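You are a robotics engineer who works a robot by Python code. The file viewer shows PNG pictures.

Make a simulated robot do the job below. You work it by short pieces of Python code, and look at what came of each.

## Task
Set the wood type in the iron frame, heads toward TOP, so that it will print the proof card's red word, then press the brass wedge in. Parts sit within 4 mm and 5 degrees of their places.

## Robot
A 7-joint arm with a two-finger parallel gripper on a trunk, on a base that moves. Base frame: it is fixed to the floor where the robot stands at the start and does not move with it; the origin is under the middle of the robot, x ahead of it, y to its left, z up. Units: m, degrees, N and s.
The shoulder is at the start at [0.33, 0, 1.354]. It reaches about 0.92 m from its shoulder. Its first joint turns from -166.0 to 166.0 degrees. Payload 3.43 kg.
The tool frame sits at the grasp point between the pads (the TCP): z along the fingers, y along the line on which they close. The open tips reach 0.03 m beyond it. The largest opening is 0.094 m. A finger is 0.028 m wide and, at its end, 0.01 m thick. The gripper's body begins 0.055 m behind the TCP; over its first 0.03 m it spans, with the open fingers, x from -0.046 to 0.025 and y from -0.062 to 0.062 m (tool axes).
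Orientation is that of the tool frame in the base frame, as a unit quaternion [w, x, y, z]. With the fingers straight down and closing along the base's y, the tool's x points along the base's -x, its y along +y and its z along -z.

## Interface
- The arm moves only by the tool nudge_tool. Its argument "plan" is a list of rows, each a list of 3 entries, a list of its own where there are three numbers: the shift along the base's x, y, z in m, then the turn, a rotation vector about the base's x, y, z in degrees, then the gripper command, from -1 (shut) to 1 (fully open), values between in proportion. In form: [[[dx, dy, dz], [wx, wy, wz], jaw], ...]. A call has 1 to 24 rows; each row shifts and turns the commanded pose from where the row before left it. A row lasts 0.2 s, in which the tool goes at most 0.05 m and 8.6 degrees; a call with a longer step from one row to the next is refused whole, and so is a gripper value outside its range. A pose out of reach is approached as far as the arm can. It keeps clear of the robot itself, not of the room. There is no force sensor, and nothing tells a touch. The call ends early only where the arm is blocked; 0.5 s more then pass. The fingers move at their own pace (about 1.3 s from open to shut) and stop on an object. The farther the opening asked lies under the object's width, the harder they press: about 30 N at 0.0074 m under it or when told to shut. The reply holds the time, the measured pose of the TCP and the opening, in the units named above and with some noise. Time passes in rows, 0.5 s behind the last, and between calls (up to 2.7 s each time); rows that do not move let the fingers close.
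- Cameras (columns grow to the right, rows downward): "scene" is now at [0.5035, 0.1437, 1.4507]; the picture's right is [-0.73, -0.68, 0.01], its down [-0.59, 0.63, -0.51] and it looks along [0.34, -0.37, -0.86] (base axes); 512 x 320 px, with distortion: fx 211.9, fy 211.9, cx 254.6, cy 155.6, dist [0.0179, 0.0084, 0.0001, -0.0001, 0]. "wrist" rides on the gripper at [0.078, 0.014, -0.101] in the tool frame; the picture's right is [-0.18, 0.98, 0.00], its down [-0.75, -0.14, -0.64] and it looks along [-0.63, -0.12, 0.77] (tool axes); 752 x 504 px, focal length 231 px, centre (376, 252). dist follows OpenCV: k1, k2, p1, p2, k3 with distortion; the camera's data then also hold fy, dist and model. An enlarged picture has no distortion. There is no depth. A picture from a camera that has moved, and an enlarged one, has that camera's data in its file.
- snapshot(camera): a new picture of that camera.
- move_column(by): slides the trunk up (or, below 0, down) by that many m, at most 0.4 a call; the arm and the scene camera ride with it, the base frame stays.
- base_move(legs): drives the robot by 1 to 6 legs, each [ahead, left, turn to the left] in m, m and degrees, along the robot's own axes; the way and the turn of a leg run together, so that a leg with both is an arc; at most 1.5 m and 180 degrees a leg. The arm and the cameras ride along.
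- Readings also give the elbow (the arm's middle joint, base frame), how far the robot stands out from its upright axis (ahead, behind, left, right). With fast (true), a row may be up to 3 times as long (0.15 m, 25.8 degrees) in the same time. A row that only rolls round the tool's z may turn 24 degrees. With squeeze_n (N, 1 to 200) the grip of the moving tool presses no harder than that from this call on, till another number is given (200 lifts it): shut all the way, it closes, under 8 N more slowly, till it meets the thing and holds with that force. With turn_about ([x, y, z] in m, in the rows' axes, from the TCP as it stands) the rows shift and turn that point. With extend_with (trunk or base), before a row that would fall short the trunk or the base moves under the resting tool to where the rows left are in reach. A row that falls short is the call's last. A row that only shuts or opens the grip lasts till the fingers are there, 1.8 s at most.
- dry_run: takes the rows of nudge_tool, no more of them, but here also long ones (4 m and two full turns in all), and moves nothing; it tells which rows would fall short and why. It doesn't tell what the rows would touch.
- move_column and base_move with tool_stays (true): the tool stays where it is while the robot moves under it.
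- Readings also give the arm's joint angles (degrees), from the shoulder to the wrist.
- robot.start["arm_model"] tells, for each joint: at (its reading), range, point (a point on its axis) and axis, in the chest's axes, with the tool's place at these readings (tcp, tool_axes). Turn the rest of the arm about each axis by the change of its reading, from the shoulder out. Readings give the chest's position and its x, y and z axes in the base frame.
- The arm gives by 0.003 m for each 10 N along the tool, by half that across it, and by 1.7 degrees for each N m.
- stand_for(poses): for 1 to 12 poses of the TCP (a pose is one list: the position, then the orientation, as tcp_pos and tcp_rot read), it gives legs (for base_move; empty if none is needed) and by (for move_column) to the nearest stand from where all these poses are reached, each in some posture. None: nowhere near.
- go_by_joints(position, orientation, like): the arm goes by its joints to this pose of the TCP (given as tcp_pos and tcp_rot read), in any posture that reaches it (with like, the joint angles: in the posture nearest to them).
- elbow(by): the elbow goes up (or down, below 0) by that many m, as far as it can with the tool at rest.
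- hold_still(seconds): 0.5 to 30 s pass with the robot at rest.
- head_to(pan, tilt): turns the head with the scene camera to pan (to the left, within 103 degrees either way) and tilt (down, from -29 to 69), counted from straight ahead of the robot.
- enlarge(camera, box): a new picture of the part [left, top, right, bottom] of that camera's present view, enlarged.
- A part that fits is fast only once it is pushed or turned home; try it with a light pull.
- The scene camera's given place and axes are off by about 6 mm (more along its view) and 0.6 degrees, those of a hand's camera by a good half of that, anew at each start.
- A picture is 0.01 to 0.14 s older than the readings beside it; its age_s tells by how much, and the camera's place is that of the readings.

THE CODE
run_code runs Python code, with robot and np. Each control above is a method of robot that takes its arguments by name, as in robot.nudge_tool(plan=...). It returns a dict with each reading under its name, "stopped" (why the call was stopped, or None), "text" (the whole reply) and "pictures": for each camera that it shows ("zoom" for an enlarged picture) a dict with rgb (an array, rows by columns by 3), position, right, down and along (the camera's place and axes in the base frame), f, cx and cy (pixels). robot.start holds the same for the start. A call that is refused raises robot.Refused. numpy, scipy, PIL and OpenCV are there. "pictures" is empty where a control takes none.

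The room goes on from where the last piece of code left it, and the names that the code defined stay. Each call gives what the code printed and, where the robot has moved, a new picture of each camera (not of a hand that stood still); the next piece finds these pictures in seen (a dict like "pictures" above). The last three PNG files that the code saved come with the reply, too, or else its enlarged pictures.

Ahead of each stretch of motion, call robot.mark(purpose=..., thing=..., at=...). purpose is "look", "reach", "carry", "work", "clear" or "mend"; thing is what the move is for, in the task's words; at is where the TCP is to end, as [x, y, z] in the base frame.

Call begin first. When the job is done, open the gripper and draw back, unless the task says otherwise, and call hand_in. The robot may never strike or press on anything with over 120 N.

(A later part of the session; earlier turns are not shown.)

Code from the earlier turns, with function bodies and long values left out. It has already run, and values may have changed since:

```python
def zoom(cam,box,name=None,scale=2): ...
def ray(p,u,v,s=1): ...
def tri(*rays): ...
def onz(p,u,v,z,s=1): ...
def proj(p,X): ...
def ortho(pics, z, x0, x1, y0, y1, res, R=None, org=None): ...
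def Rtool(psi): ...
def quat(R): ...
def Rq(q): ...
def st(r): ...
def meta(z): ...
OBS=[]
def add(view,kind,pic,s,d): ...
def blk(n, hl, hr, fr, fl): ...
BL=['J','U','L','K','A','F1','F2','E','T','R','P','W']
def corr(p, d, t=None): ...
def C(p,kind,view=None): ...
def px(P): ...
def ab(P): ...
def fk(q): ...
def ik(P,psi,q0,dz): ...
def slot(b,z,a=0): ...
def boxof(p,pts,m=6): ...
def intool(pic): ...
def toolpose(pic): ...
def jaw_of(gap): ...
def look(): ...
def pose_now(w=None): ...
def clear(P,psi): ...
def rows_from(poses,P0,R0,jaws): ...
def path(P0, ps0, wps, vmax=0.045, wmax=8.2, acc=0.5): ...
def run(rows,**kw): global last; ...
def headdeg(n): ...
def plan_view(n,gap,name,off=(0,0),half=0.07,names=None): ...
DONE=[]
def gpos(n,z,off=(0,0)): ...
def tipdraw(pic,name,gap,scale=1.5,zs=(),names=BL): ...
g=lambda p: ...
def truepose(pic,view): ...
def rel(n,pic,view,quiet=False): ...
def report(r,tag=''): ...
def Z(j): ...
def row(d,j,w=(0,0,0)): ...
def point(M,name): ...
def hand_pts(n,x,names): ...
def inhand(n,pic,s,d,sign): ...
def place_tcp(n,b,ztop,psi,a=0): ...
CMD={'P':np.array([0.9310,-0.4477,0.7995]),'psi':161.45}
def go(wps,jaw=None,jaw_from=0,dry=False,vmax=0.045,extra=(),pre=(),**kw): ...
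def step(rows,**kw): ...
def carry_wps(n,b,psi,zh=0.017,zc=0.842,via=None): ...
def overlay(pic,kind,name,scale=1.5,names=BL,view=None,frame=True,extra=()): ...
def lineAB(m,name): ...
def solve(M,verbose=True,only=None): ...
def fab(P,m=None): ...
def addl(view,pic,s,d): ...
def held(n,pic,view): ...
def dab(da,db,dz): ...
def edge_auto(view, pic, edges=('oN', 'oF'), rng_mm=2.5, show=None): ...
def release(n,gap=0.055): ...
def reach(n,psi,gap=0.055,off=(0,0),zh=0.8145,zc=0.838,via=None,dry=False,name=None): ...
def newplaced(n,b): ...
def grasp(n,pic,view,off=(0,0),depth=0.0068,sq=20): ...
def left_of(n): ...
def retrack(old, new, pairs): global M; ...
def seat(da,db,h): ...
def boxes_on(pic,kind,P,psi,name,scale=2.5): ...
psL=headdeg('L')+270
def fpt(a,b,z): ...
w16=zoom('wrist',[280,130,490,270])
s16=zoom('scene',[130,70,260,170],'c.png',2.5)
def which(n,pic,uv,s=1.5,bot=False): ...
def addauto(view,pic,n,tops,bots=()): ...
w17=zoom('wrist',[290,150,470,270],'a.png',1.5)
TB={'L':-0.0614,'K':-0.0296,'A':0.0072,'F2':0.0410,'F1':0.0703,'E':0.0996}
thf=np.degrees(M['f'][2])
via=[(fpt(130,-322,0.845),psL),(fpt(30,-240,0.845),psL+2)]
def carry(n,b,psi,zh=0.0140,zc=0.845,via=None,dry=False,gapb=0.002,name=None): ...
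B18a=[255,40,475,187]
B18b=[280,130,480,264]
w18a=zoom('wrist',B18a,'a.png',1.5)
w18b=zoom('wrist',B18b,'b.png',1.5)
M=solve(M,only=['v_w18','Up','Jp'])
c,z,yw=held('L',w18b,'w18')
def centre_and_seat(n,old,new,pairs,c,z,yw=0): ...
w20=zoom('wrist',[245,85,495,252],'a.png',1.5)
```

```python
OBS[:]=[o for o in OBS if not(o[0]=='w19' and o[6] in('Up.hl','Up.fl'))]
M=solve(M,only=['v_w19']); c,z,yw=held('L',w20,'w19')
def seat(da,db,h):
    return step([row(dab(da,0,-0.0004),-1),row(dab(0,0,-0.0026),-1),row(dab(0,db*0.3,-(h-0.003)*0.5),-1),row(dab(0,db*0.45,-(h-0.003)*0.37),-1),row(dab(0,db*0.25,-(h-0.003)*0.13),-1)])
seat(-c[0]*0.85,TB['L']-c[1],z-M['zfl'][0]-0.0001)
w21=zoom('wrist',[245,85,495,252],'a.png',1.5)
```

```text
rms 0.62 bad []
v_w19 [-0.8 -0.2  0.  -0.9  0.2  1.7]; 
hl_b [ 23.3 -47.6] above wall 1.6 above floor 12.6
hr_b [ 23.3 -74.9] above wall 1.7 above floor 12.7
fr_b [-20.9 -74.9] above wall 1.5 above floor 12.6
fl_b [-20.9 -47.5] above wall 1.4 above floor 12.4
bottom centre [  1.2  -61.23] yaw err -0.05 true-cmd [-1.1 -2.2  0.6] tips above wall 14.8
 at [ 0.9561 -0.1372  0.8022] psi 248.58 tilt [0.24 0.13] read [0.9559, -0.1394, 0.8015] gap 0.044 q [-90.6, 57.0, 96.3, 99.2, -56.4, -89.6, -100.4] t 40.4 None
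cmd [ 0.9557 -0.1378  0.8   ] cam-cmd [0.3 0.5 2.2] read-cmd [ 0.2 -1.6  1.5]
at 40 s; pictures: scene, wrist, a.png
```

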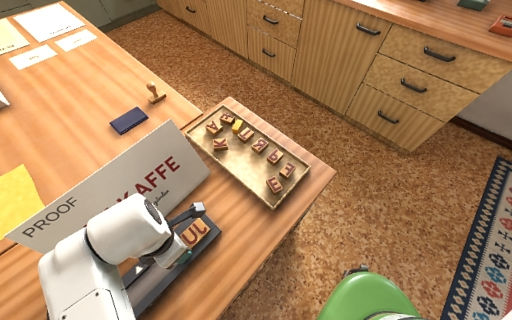

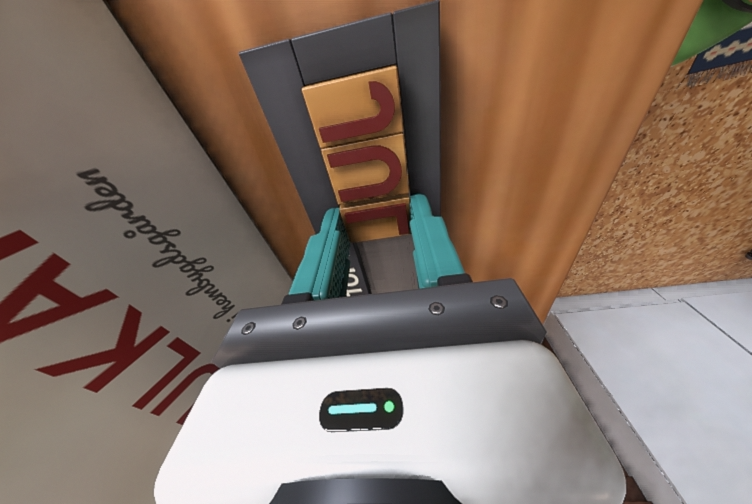

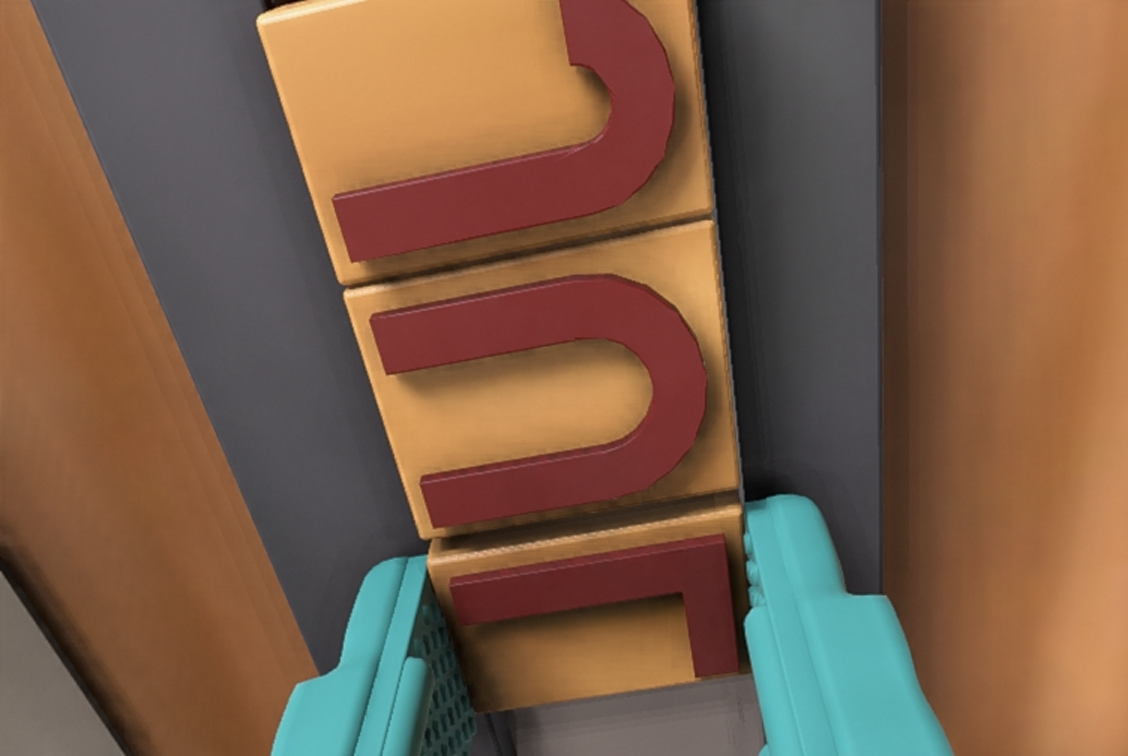

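```python
add('w21','w',w21,1.5,{**blk('Jp',(339,286),(256,18),None,(713,212)),**blk('Up',(422,541),(343,291),(714,220),(739,489))})
addl('w21',w21,1.5,{'oF':[(34,0),(318,672)],'oN':[(881,0),(883,590)]})
M=solve(M,only=['v_w21']); c,z,yw=held('L',w21,'w21')
```

```text
rms 0.57 bad []
v_w21 [-0.6 -0.7 -0.7 -1.4  0.1  1. ]; 
hl_b [ 22.3 -45.6] above wall -10.1 above floor 0.9
hr_b [ 22.3 -73. ] above wall -10.0 above floor 1.1
fr_b [-21.9 -73. ] above wall -10.1 above floor 0.9
fl_b [-21.9 -45.7] above wall -10.2 above floor 0.8
bottom centre [  0.19 -59.31] yaw err 0.05 true-cmd [-0.4 -0.3  1.4] tips above wall 3.1
at 40 s; pictures: none, as the robot has not moved
```

```python
CMD['P']=truepose(w21,'w21')[0]
step([row(dab(0,-0.0012,-0.0003),-1),row(dab(0,-0.0008,-0.0004),-1)])
newplaced('L',-0.0614)
release('L')
w22=zoom('wrist',[255,70,495,231],'b.png',1.5)
psK=headdeg('K')+270
print(psK,[round(clear(gpos('K',z),psK),3) for z in (0.8,0.83)])
via=[(fpt(10,-170,0.838),215),(fpt(40,-270,0.842),165)]
reach('K',psK,via=via,dry=True)
```

```text
at [ 0.9554 -0.1381  0.8018] psi 248.58 tilt [0.19 0.06] read [0.9549, -0.1404, 0.8014] gap 0.044 q [-90.5, 56.9, 96.4, 99.4, -56.2, -89.7, -100.6] t 41.1 None
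cmd [ 0.9546 -0.1399  0.8007] cam-cmd [0.7 1.9 1.1] read-cmd [ 0.3 -0.5  0.7]
 at [ 0.9537 -0.14    0.8225] psi 248.45 tilt [0.28 0.13] read [0.9526, -0.1396, 0.8221] gap 0.0551 q [-90.3, 58.6, 95.3, 101.6, -58.1, -91.4, -102.1] t 42.6 None
cmd [ 0.9546 -0.1399  0.8227] cam-cmd [-1.  -0.1 -0.2] read-cmd [-2.   0.3 -0.6]
121.12715670574968 [np.float64(0.013), np.float64(0.021)]
rows 18 card clearance 0.004
[[  0.95   -0.154   0.825 244.631]
 [  0.94   -0.182   0.83  236.606]
 [  0.932  -0.208   0.834 228.581]
 [  0.926  -0.232   0.837 220.556]
 [  0.923  -0.253   0.838 212.531]
 [  0.92   -0.272   0.839 204.506]
 [  0.919  -0.289   0.84  196.481]
 [  0.917  -0.305   0.841 188.456]
 [  0.916  -0.321   0.842 180.431]
 [  0.915  -0.336   0.842 172.406]
 [  0.915  -0.352   0.842 164.381]
 [  0.921  -0.366   0.842 156.356]
 [  0.933  -0.377   0.841 148.331]
 [  0.948  -0.388   0.84  140.306]
 [  0.966  -0.4     0.839 132.281]
 [  0.988  -0.418   0.835 124.255]
 [  1.001  -0.443   0.827 121.127]
 [  1.002  -0.451   0.814 121.127]]
every row is in reach
at 43 s; pictures: scene, wrist, b.png
```

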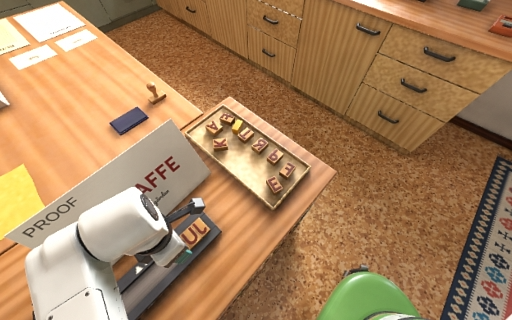

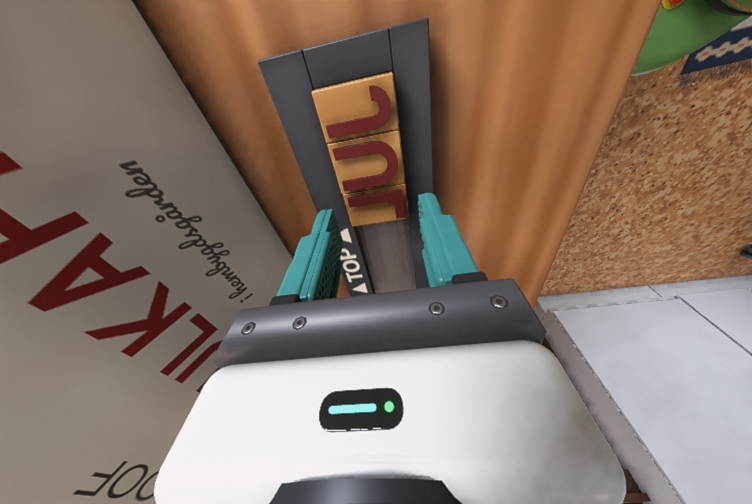

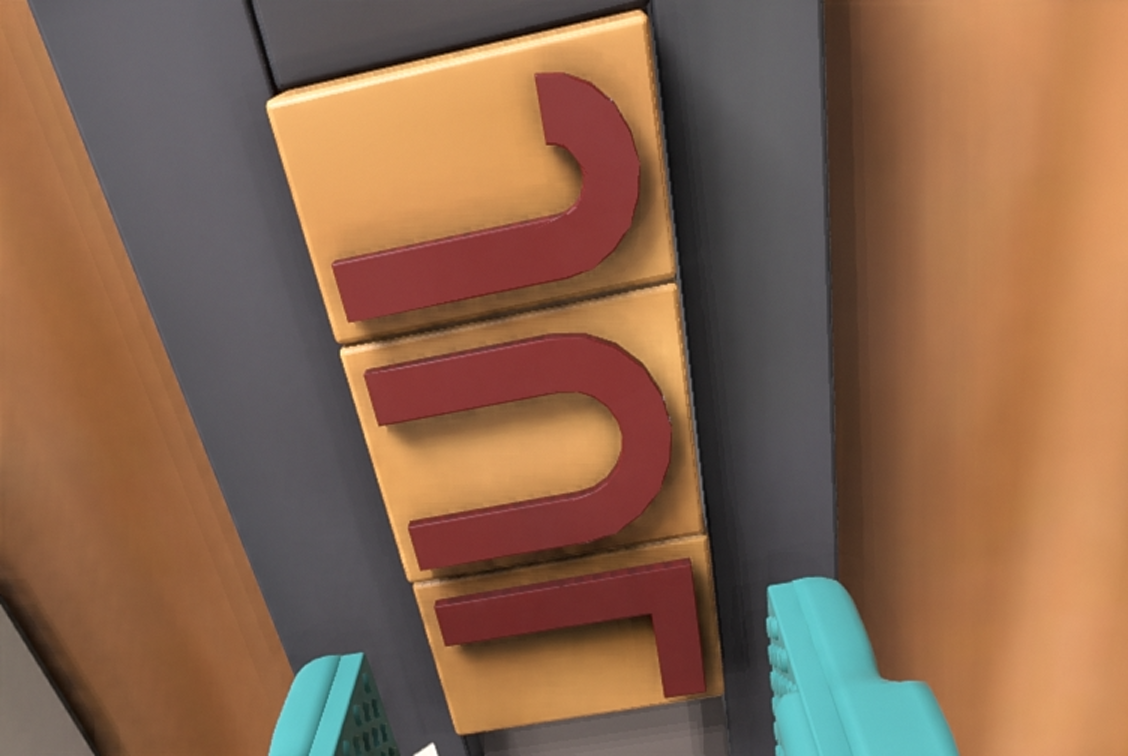

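```python
add('w22','w',w22,1.5,{**blk('Jp',(337,343),(266,103),(648,12),(676,277)),**blk('Up',(409,582),(340,349),(677,284),(704,533)),**blk('Lp',(455,736),(413,585),(706,536),(722,696))})
addl('w22',w22,1.5,{'oF':[(34,0),(294,668)],'oN':[(823,0),(837,575)]})
M=solve(M,only=['v_w22','Lp'])
BOXES=[((-.014,.014),(-.05,.05),(-.055,.03)),((-.026,.026),(-.062,.062),(-.112,-.055)),((-.052,-.025),(-.035,.035),(-.115,-.055)),((-.046,.046),(-.046,.046),(-.28,-.11)),((.04,.108),(-.006,.038),(-.14,-.083))]
def boxes_on(pic,kind,P,psi,name,scale=2.5):
    R=Rtool(psi); ex=[]
    for b in [BOXES[i] for i in (1,2,4)]:
        for z in b[2]: ex.append([P+R@np.array([x,y,z]) for x,y in ((b[0][0],b[1][0]),(b[0][0],b[1][1]),(b[0][1],b[1][1]),(b[0][1],b[1][0]))])
    overlay(pic,kind,name,scale,names=[],frame=False,extra=ex)
boxes_on(s16,'s',truepose(w16,'w16')[0],245.4,'a.png')
print([round(clear(gpos('K',z),psK),3) for z in (0.8,0.83)])
def reach(n,psi,gap=0.055,off=(0,0),zh=0.8145,zc=0.838,via=None,dry=False,name=None):
    T=gpos(n,zh,off); P0,ps0=CMD['P'],CMD['psi']
    robot.mark(purpose='reach',thing=name or 'wood type '+n[0],at=[float(a) for a in gpos(n,0.8005,off)])
    w=via if via is not None else [(np.r_[(P0[:2]+T[:2])/2,zc],(ps0+psi)/2)]
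    u=T-w[-1][0];u[2]=0;u/=np.linalg.norm(u)
    w=w+[(np.r_[T[:2]-u[:2]*0.012,zh+0.016],psi),(T,psi)]
    return go(w,jaw=jaw_of(gap),dry=dry)
via=[(fpt(10,-190,0.838),210),(fpt(55,-315,0.842),160)]
reach('K',psK,via=via,dry=True)
```

```text
rms 0.77 bad []
v_w22 [-0.2 -0.4 -0.  -1.  -0.3  1.9]; Lp [ 0.9534 -0.1424] ab [ -0.1 -61.6] head -21.6 w 27.5

[np.float64(0.026), np.float64(0.026)]
rows 18 card clearance 0.024
[[  0.949  -0.154   0.825 244.632]
 [  0.938  -0.181   0.829 236.608]
 [  0.928  -0.208   0.833 228.585]
 [  0.921  -0.234   0.836 220.561]
 [  0.917  -0.258   0.838 212.538]
 [  0.915  -0.282   0.839 204.514]
 [  0.914  -0.306   0.84  196.491]
 [  0.914  -0.33    0.841 188.467]
 [  0.913  -0.353   0.841 180.443]
 [  0.913  -0.373   0.842 172.42 ]
 [  0.912  -0.391   0.842 164.396]
 [  0.913  -0.404   0.842 156.373]
 [  0.92   -0.412   0.842 148.35 ]
 [  0.932  -0.419   0.841 140.326]
 [  0.947  -0.425   0.839 132.302]
 [  0.97   -0.434   0.836 124.279]
 [  0.995  -0.447   0.827 121.127]
 [  1.002  -0.451   0.814 121.127]]
every row is in reach
at 43 s; pictures: scene, wrist, a.png
```

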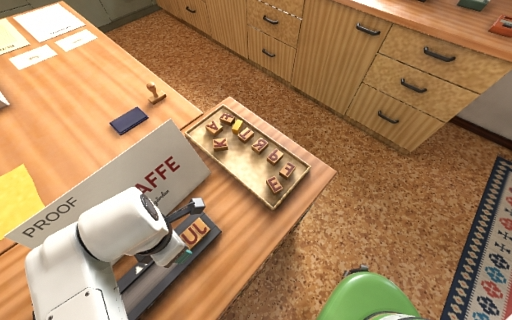

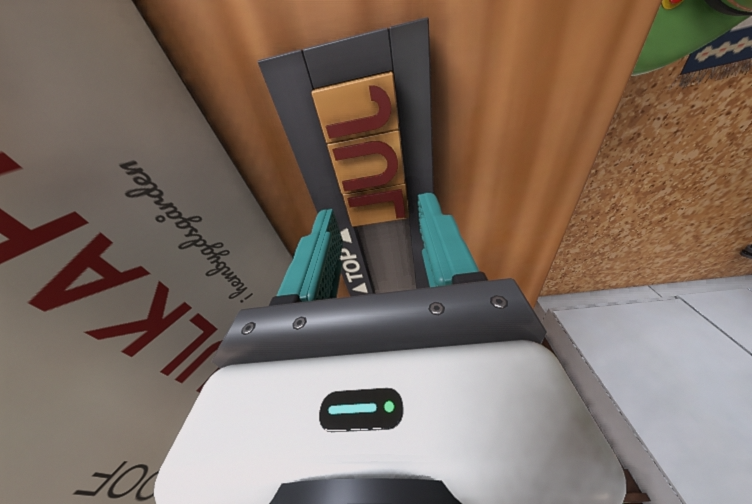

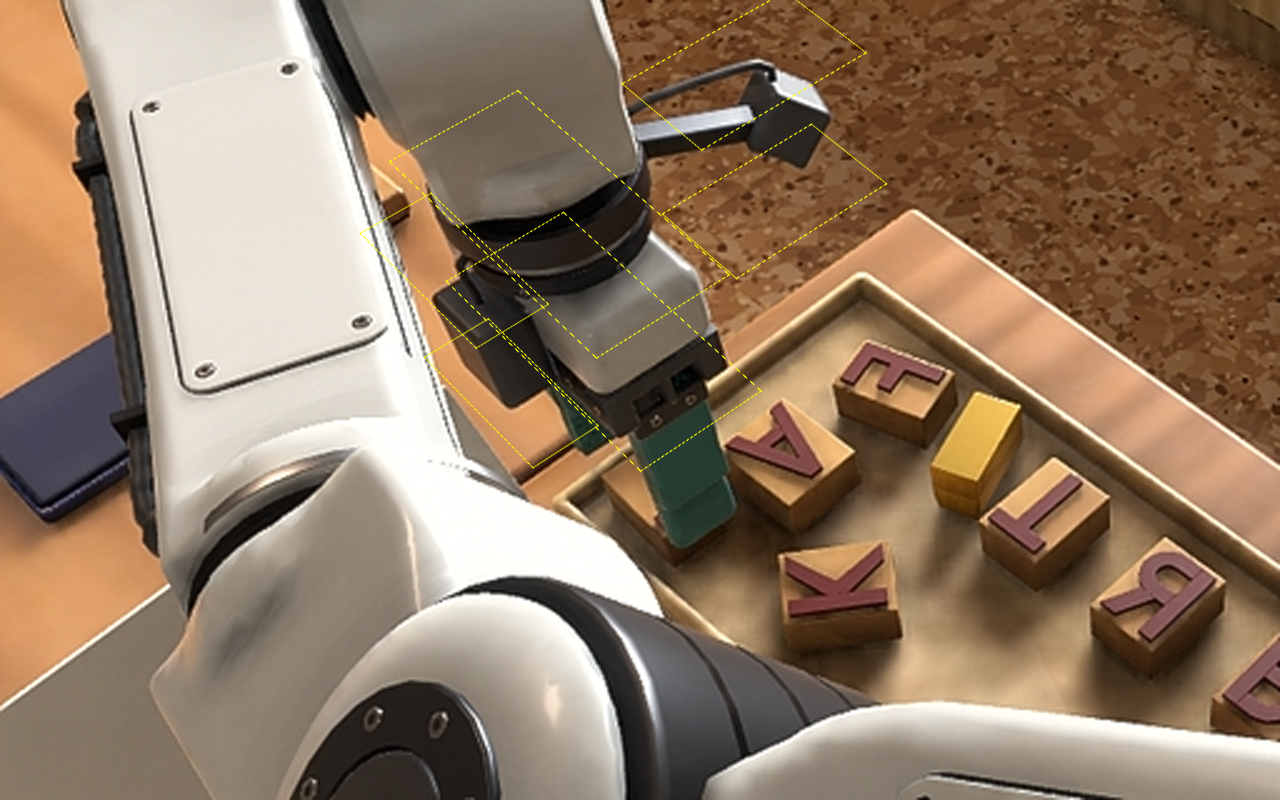

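```python
reach('K',psK,via=via)
w23=zoom('wrist',[280,130,490,270]); overlay(w23,'w','a.png',names=[n for n in BL if n not in DONE+['J0']])
```

```text
rows 18 card clearance 0.024
 at [ 1.004  -0.4515  0.8138] psi 121.15 tilt [-0.1  -0.23] read [1.0043, -0.4521, 0.8149] gap 0.0551 q [-37.8, 68.3, 96.3, 77.2, -70.0, -79.5, -4.9] t 46.7 None
cmd [ 1.0021 -0.451   0.8145] cam-cmd [ 1.9 -0.5 -0.7] read-cmd [ 2.2 -1.1  0.4]
at 47 s; pictures: scene, wrist, a.png
```

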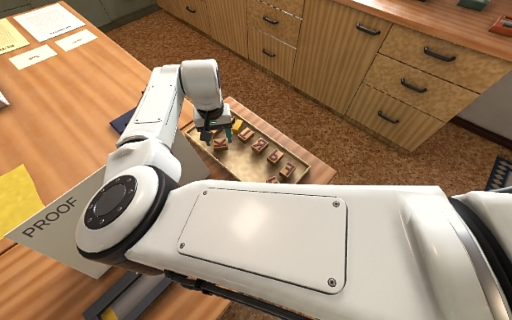

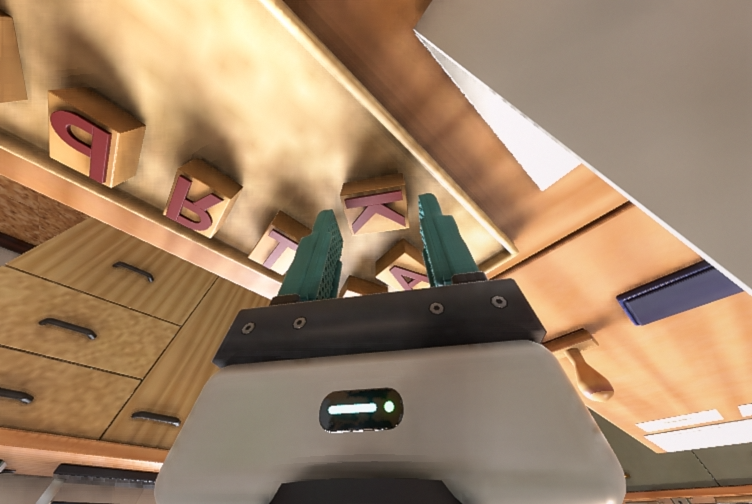

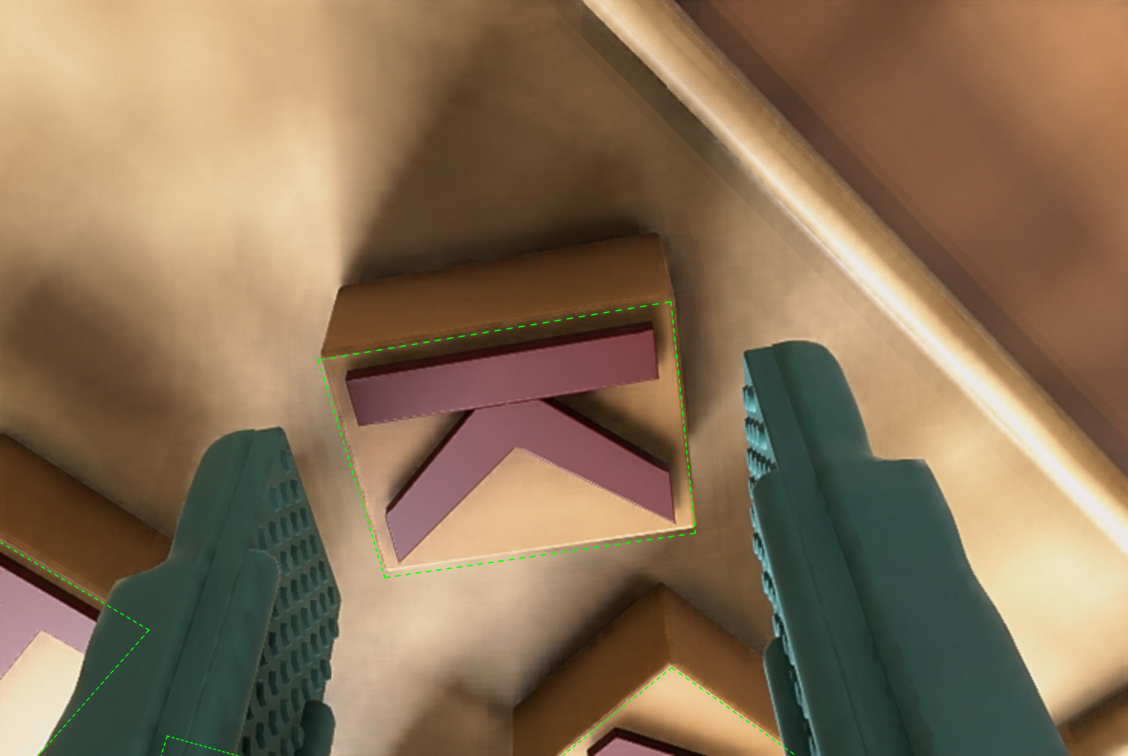

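```python
addauto('w23',w23,'K',[(321,355),(673,298),(695,527),(386,571)],[(340,287),(660,233)])
addauto('w23',w23,'A',[(672,664)],[(662,584)])
M=solve(M,only=['v_w23']); rel('K',w23,'w23')
grasp('K',w23,'w23')
w24=zoom('wrist',[290,150,470,270],'a.png',1.5)
```

```text
['K.hr', 'K.fr', 'K.fl', 'K.hl', 'K.hr_b', 'K.fr_b']
['A.hr', 'A.hr_b']
rms 0.57 bad []
v_w23 [-0.1 -0.4  0.5 -1.1  0.4  0.9]; 
K top centre in tool mm [ 1.8 -0.9 37. ] head angle in tool -89.9
true-cmd [ 1.8 -0.9 -0.1] d [ -1.8   0.9 -13.8]
 at [ 1.0003 -0.4517  0.8009] psi 121.24 tilt [-0.05 -0.24] read [1.0016, -0.4517, 0.8021] gap 0.0441 q [-37.9, 67.0, 96.9, 76.6, -68.9, -78.5, -4.7] t 48.6 None
cmd [ 1.0021 -0.451   0.8006] cam-cmd [-1.8 -0.7  0.3] read-cmd [-0.5 -0.7  1.5]
at 49 s; pictures: scene, wrist, a.png
```

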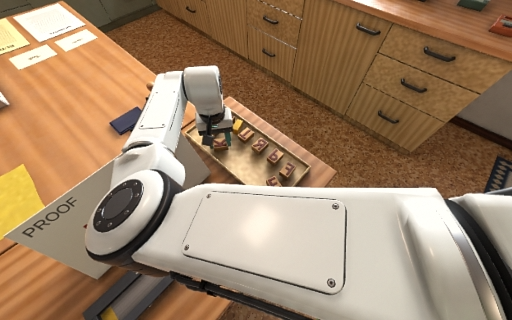

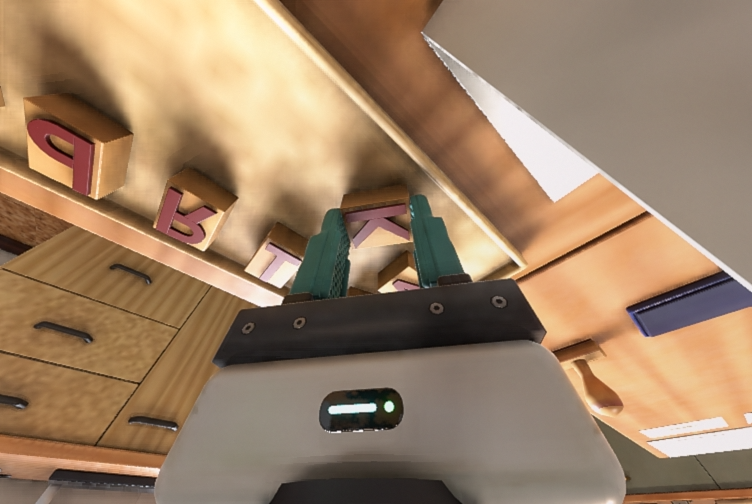

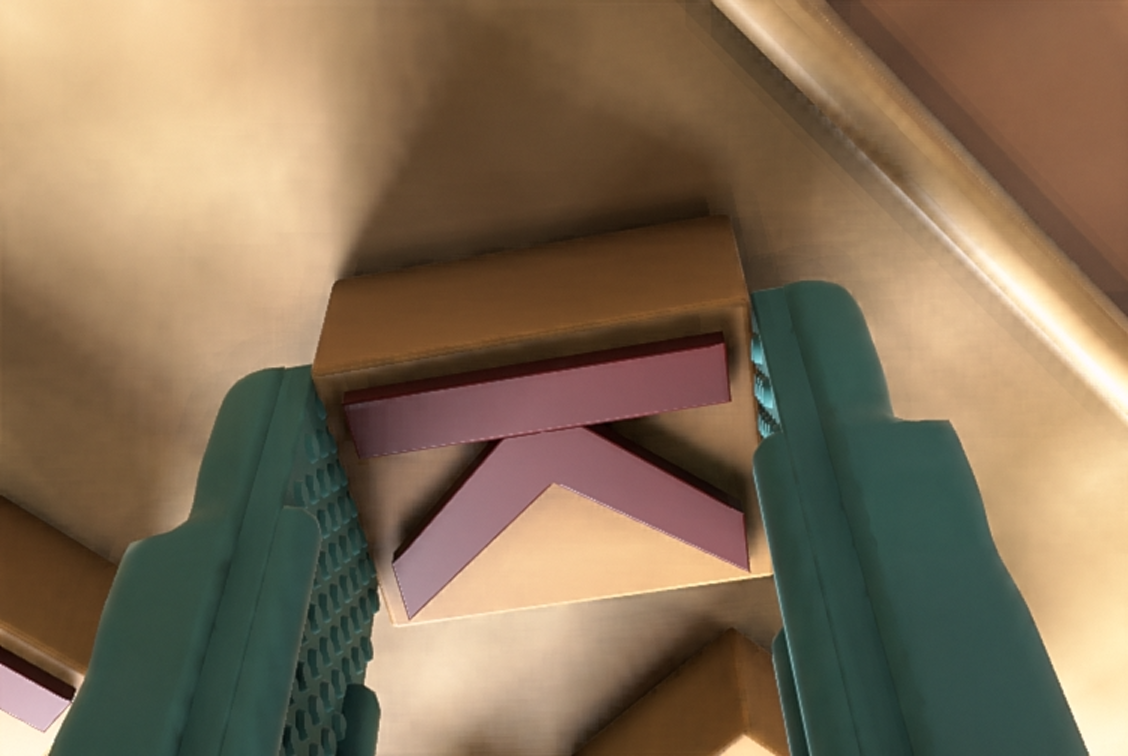

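```python
inhand('K',w24,1.5,{'hr':(312,375),'fr':(748,299),'hl':(393,626),'hr_b':(334,280),'fr_b':(729,214)},-1)
DONE.append('K')
def carry(n,b,psi,zh=0.0140,zc=0.845,via=None,dry=False,gapb=0.002,name=None,a=0.0):
    P0,ps0=CMD['P'],CMD['psi']; zt=M['Wz'][1] if n=='W' else M['z'][1]
    T=place_tcp(n,b+gapb,zt+zh,psi,a)
    robot.mark(purpose='carry',thing=name or 'wood type '+n[0],at=[float(a) for a in place_tcp(n,b,zt,psi)])
    if via is None: via=[(np.r_[(P0[:2]+T[:2])/2,zc],(ps0+psi)/2)]
    u0=via[0][0]-P0;u0[2]=0;u0/=np.linalg.norm(u0); u=T-via[-1][0];u[2]=0;u/=np.linalg.norm(u)
    w=[(np.r_[P0[:2]+u0[:2]*0.001,P0[2]+0.030],ps0)]+via+[(np.r_[T[:2]-u[:2]*0.02,T[2]+0.027],psi),(T+[0,0,0.016],psi)]
    return go(w,extra=[row([0,0,-0.009],-1),row([0,0,-0.005],-1),row([0,0,-0.002],-1)],dry=dry)
via=[(fpt(60,-315,0.846),158),(fpt(10,-180,0.846),208)]
carry('K',TB['K'],thf+270,via=via,a=0.001)
Ba=[250,0,470,147];Bb=[280,130,480,264]
w25a=zoom('wrist',Ba,'a.png',1.5)
w25b=zoom('wrist',Bb,'b.png',1.5)
```

```text
K top centre in tool mm [-0.8  0.2 23.6] yaw -90.2 roll 0.9 w 34.1 res [-0.4 -2.8  0.4  1.7  1.1  0.1 -1.   1.4 -0.6 -0.3]
rows 22 card clearance 0.026
 at [ 0.9657 -0.1096  0.815 ] psi 248.63 tilt [0.02 0.08] read [0.9643, -0.1117, 0.8151] gap 0.0441 q [-91.4, 59.4, 94.9, 97.2, -59.0, -89.5, -97.1] t 53.5 None
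cmd [ 0.9667 -0.1119  0.8149] cam-cmd [-1.   2.3  0.1] read-cmd [-2.4  0.2  0.2]
at 53 s; pictures: scene, wrist, a.png, b.png
```

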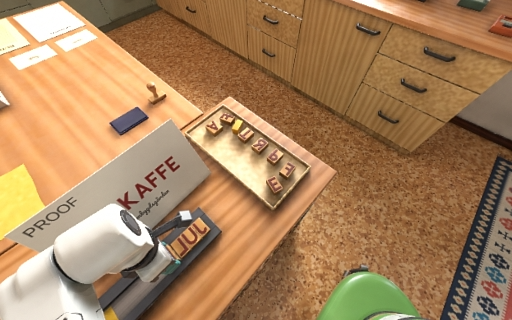

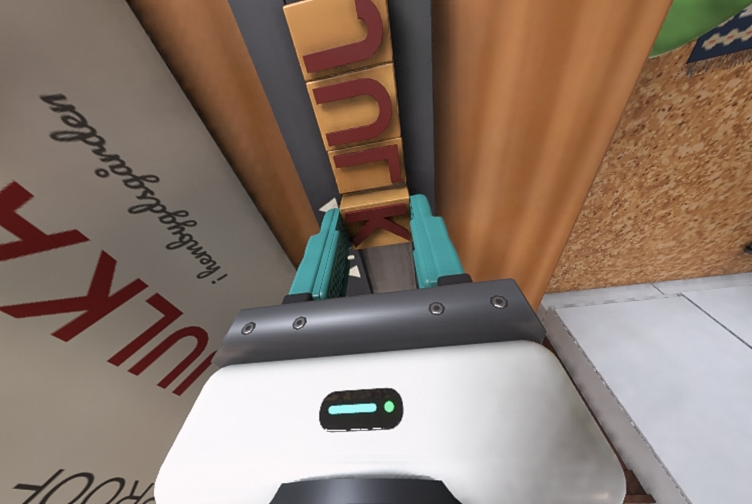

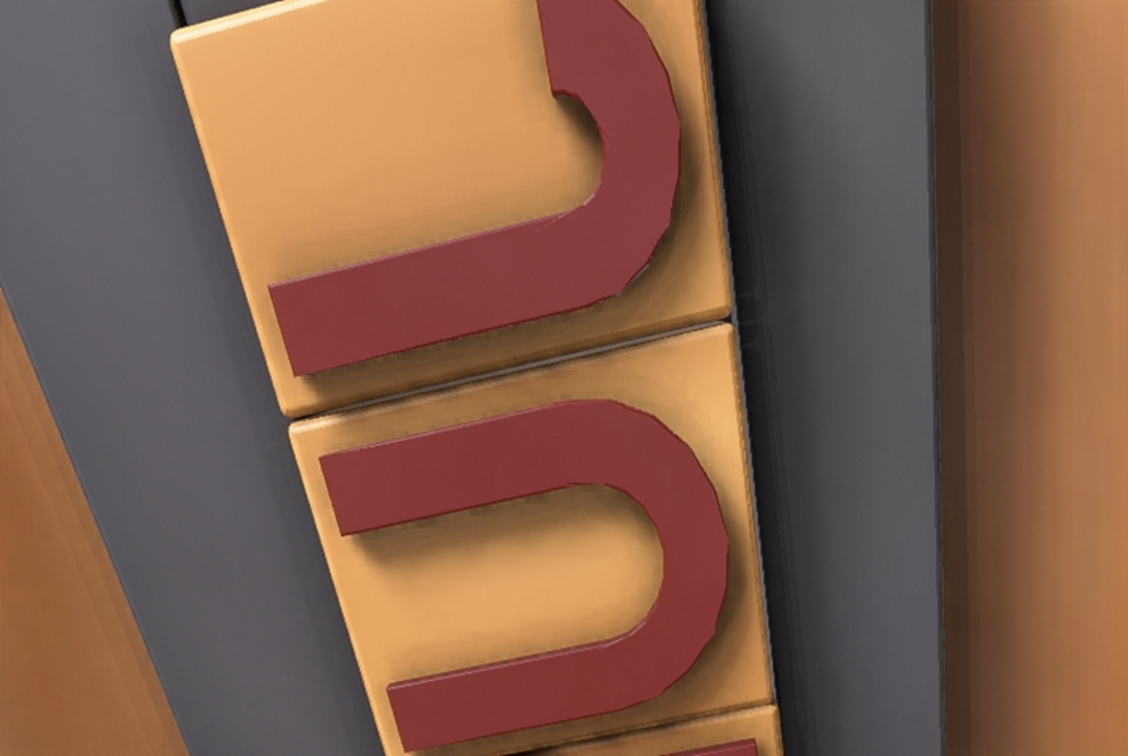

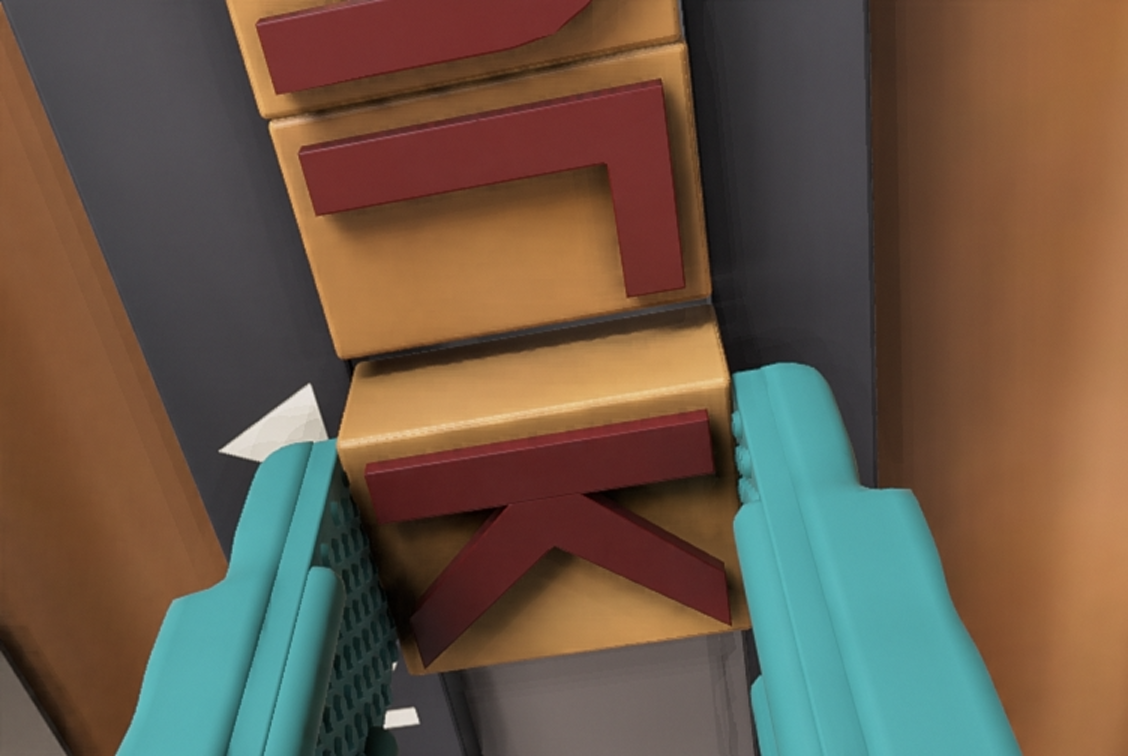

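```python
add('w25','w',w25a,1.5,{**blk('Jp',(284,418),(169,36),None,(732,315)),**blk('Up',None,(288,425),(734,323),(774,701))})
addl('w25',w25a,1.5,{'oF':[(2,290),(189,756)],'oN':[(932,0),(946,750)]})
add('w25','w',w25b,1.5,{**blk('Lp',(339,360),(268,122),(686,42),(711,296)),'T3.Ra':(219,451),'T3.Rr':(310,383)})
addl('w25',w25b,1.5,{'oF':[(4,0),(205,515)],'oN':[(869,0),(878,480)]})
M=solve(M,only=['v_w25','Lp'])
inhand('K',w25b,1.5,{'hr':(338,446),'fr':(730,381),'hl':(410,675),'hr_b':(357,365),'fr_b':(713,305)},-1)
c,z,yw=held('K',w25b,'w25')
def prune(view,thr=6):
    global M
    bad=[]
    for o in OBS:
        if o[0]!=view: continue
        p=C(o[2],o[1],view)
        if o[6].startswith('ln.'):
            A,u=lineAB(M,o[6]); c_,d=ray(p,o[3],o[4],o[5]); w=A-c_; b=u@d; X=A+u*(b*(d@w)-u@w)/(1-b*b)
        else: X=point(M,o[6])
        e=((proj(p,X)[0]+.5)*o[5]-.5)-o[3:5]
        if np.linalg.norm(e)>thr+2: bad.append(id(o))
    if bad:
        OBS[:]=[o for o in OBS if id(o) not in bad]; M=solve(M,only=['v_'+view])
def centre_and_seat(n,old,new,pairs,c,z,yw=0,gain=0.75):
    hw=z-M['f'][3]
    step([row(dab(-c[0]*gain,TB[n]+0.0004-c[1],-max(0,hw-0.0014)),-1,(0,0,-yw if abs(yw)>0.3 else 0))])
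    pr=retrack(old,new,pairs); prune(new)
    c2,z2,y2=held(n,pr[-1][0],new)
    if abs(c2[0])<0.0013 and -0.0007<c2[1]-TB[n]<0.0025 and z2>M['f'][3]:
        seat(-c2[0]*0.85,TB[n]-c2[1]-0.0003,z2-M['zfl'][0]); return True
    return False
```

```text
rms 0.71 bad []
v_w25 [-0.5 -1.5  0.1 -0.9  0.7  0.1]; Lp [ 0.9532 -0.1426] ab [ -0.2 -61.8] head -21.5 w 27.5

K top centre in tool mm [-0.8  0.2 23.6] yaw -90.0 roll 0.3 w 34.1 res [-0.6 -0.9  0.1  0.6  0.6  0.2  0.   0.  -0.7  0.1]
hl_b [ 21.4 -10.5] above wall 3.2 above floor 14.3
hr_b [ 21.4 -44.6] above wall 3.4 above floor 14.4
fr_b [-22.8 -44.6] above wall 3.4 above floor 14.5
fl_b [-22.8 -10.5] above wall 3.2 above floor 14.3
bottom centre [ -0.7  -27.52] yaw err 0.00 true-cmd [-1.5  0.7  0.1] tips above wall 16.8
at 53 s; pictures: none, as the robot has not moved
```

```python
print(centre_and_seat('K','w25','w26',[(w25a,Ba),(w25b,Bb)],c,z,yw))
w27=zoom('wrist',[245,85,495,252],'a.png',1.5)
```

```text
at [ 0.9641 -0.1119  0.8144] psi 248.63 tilt [0.05 0.21] read [0.9655, -0.1141, 0.8132] gap 0.0441 q [-91.4, 59.2, 95.0, 97.2, -58.8, -89.5, -97.3] t 53.9 None
cmd [ 0.9666 -0.1137  0.813 ] cam-cmd [-2.5  1.8  1.4] read-cmd [-1.1 -0.4  0.2]
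rms 0.91 bad []
v_w26 [ 0.9 -0.7 -0.4 -0.7  0.3  0.2]; 
hl_b [ 21.6 -11.8] above wall 2.1 above floor 13.1
hr_b [ 21.6 -45.9] above wall 2.2 above floor 13.2
fr_b [-22.5 -45.9] above wall 2.2 above floor 13.2
fl_b [-22.5 -11.8] above wall 2.1 above floor 13.1
bottom centre [ -0.46 -28.84] yaw err 0.01 true-cmd [-1.7  1.1  0.9] tips above wall 15.6
 at [ 0.965  -0.1129  0.8008] psi 248.64 tilt [0.11 0.16] read [0.9647, -0.1154, 0.8004] gap 0.0441 q [-91.4, 58.1, 95.7, 96.2, -57.7, -88.4, -96.8] t 55.1 None
cmd [ 0.9666 -0.1148  0.7998] cam-cmd [-1.6  1.8  1. ] read-cmd [-1.9 -0.6  0.6]
True
at 55 s; pictures: scene, wrist, a.png
```

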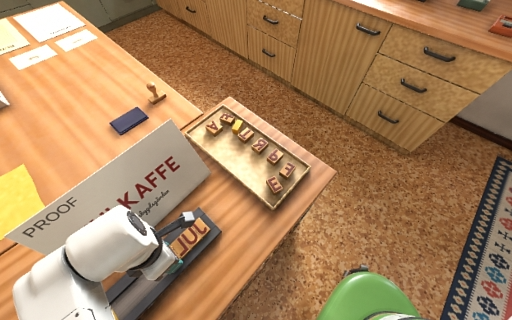

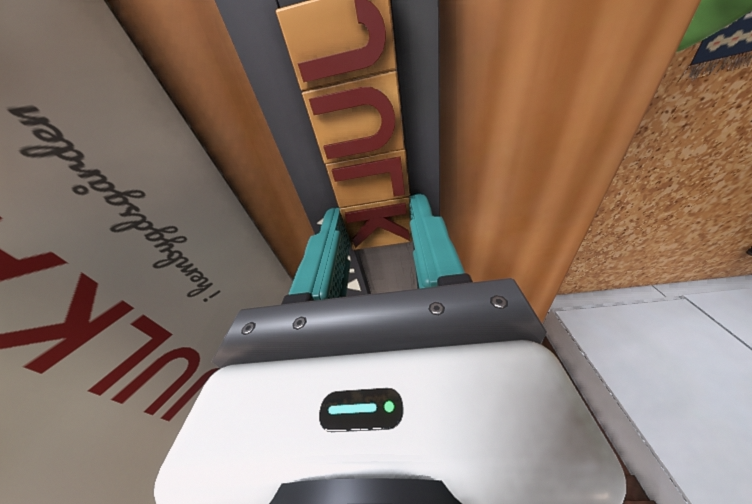

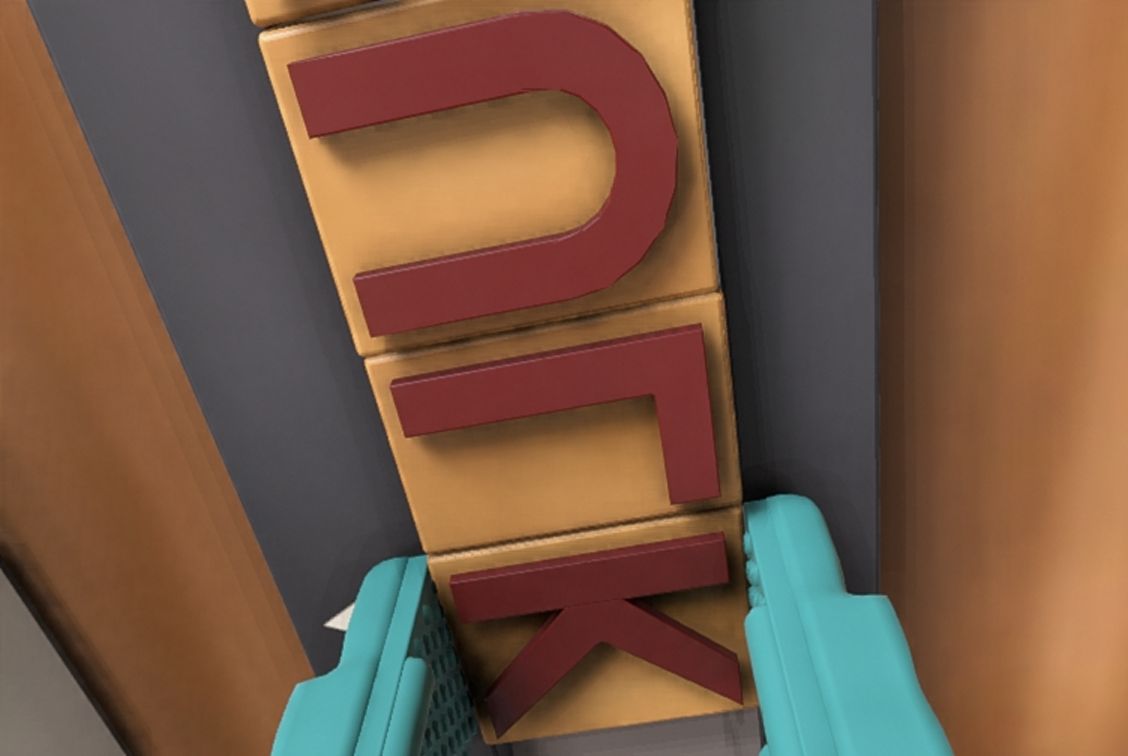

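```python
add('w27','w',w27,1.5,{**blk('Up',(360,355),(258,35),None,(719,290)),**blk('Lp',(425,553),(364,359),(721,293),(743,504)),'T3.Ra':(324,626)})
addl('w27',w27,1.5,{'oF':[(37,0),(314,675)],'oN':[(877,0),(880,590)]})
M=solve(M,only=['v_w27']); c,z,yw=held('K',w27,'w27')
assert abs(c[1]-TB['K'])<0.001 and z-M['zfl'][0]<0.0012
CMD['P']=truepose(w27,'w27')[0]; newplaced('K',c[1])
release('K')
w28=zoom('wrist',[255,70,495,231],'b.png',1.5)
psA=headdeg('A')+90
reach('A',psA,via=[(fpt(20,-220,0.838),psA-1),(fpt(110,-335,0.843),psA)])
w29=zoom('wrist',[280,130,490,270]); overlay(w29,'w','a.png',names=[n for n in BL if n not in DONE+['J0']])
w29b=zoom('wrist',[300,20,560,190]); overlay(w29b,'w','c.png',names=[])
```

```text
rms 1.10 bad [('w27', 'ln.oF.0', array([-8.8,  2. ]))]
v_w27 [-0.3 -0.8  0.5 -1.9  0.4  0.9]; 
hl_b [ 21.8 -13.2] above wall -10.6 above floor 0.4
hr_b [ 21.9 -47.3] above wall -10.5 above floor 0.5
fr_b [-22.3 -47.3] above wall -10.5 above floor 0.5
fl_b [-22.3 -13.2] above wall -10.7 above floor 0.3
bottom centre [ -0.23 -30.23] yaw err 0.06 true-cmd [-2.   0.9  1.3] tips above wall 2.9
 at [ 0.9636 -0.1129  0.8221] psi 248.64 tilt [0.11 0.13] read [0.9653, -0.1131, 0.8227] gap 0.0549 q [-91.3, 60.1, 94.8, 98.3, -59.7, -89.9, -98.2] t 56.9 None
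cmd [ 0.9646 -0.1139  0.8231] cam-cmd [-1.  1. -1.] read-cmd [ 0.7  0.8 -0.4]
rows 12 card clearance 0.037
 at [ 1.0533 -0.5028  0.8134] psi 250.02 tilt [0.1  0.19] read [1.0523, -0.505, 0.8117] gap 0.0549 q [-24.8, 58.3, 71.0, 59.3, -53.6, -88.3, -121.0] t 59.8 None
cmd [ 1.0518 -0.5025  0.8145] cam-cmd [ 1.5 -0.3 -1.1] read-cmd [ 0.5 -2.5 -2.8]
at 60 s; pictures: scene, wrist, b.png, a.png, c.png
```

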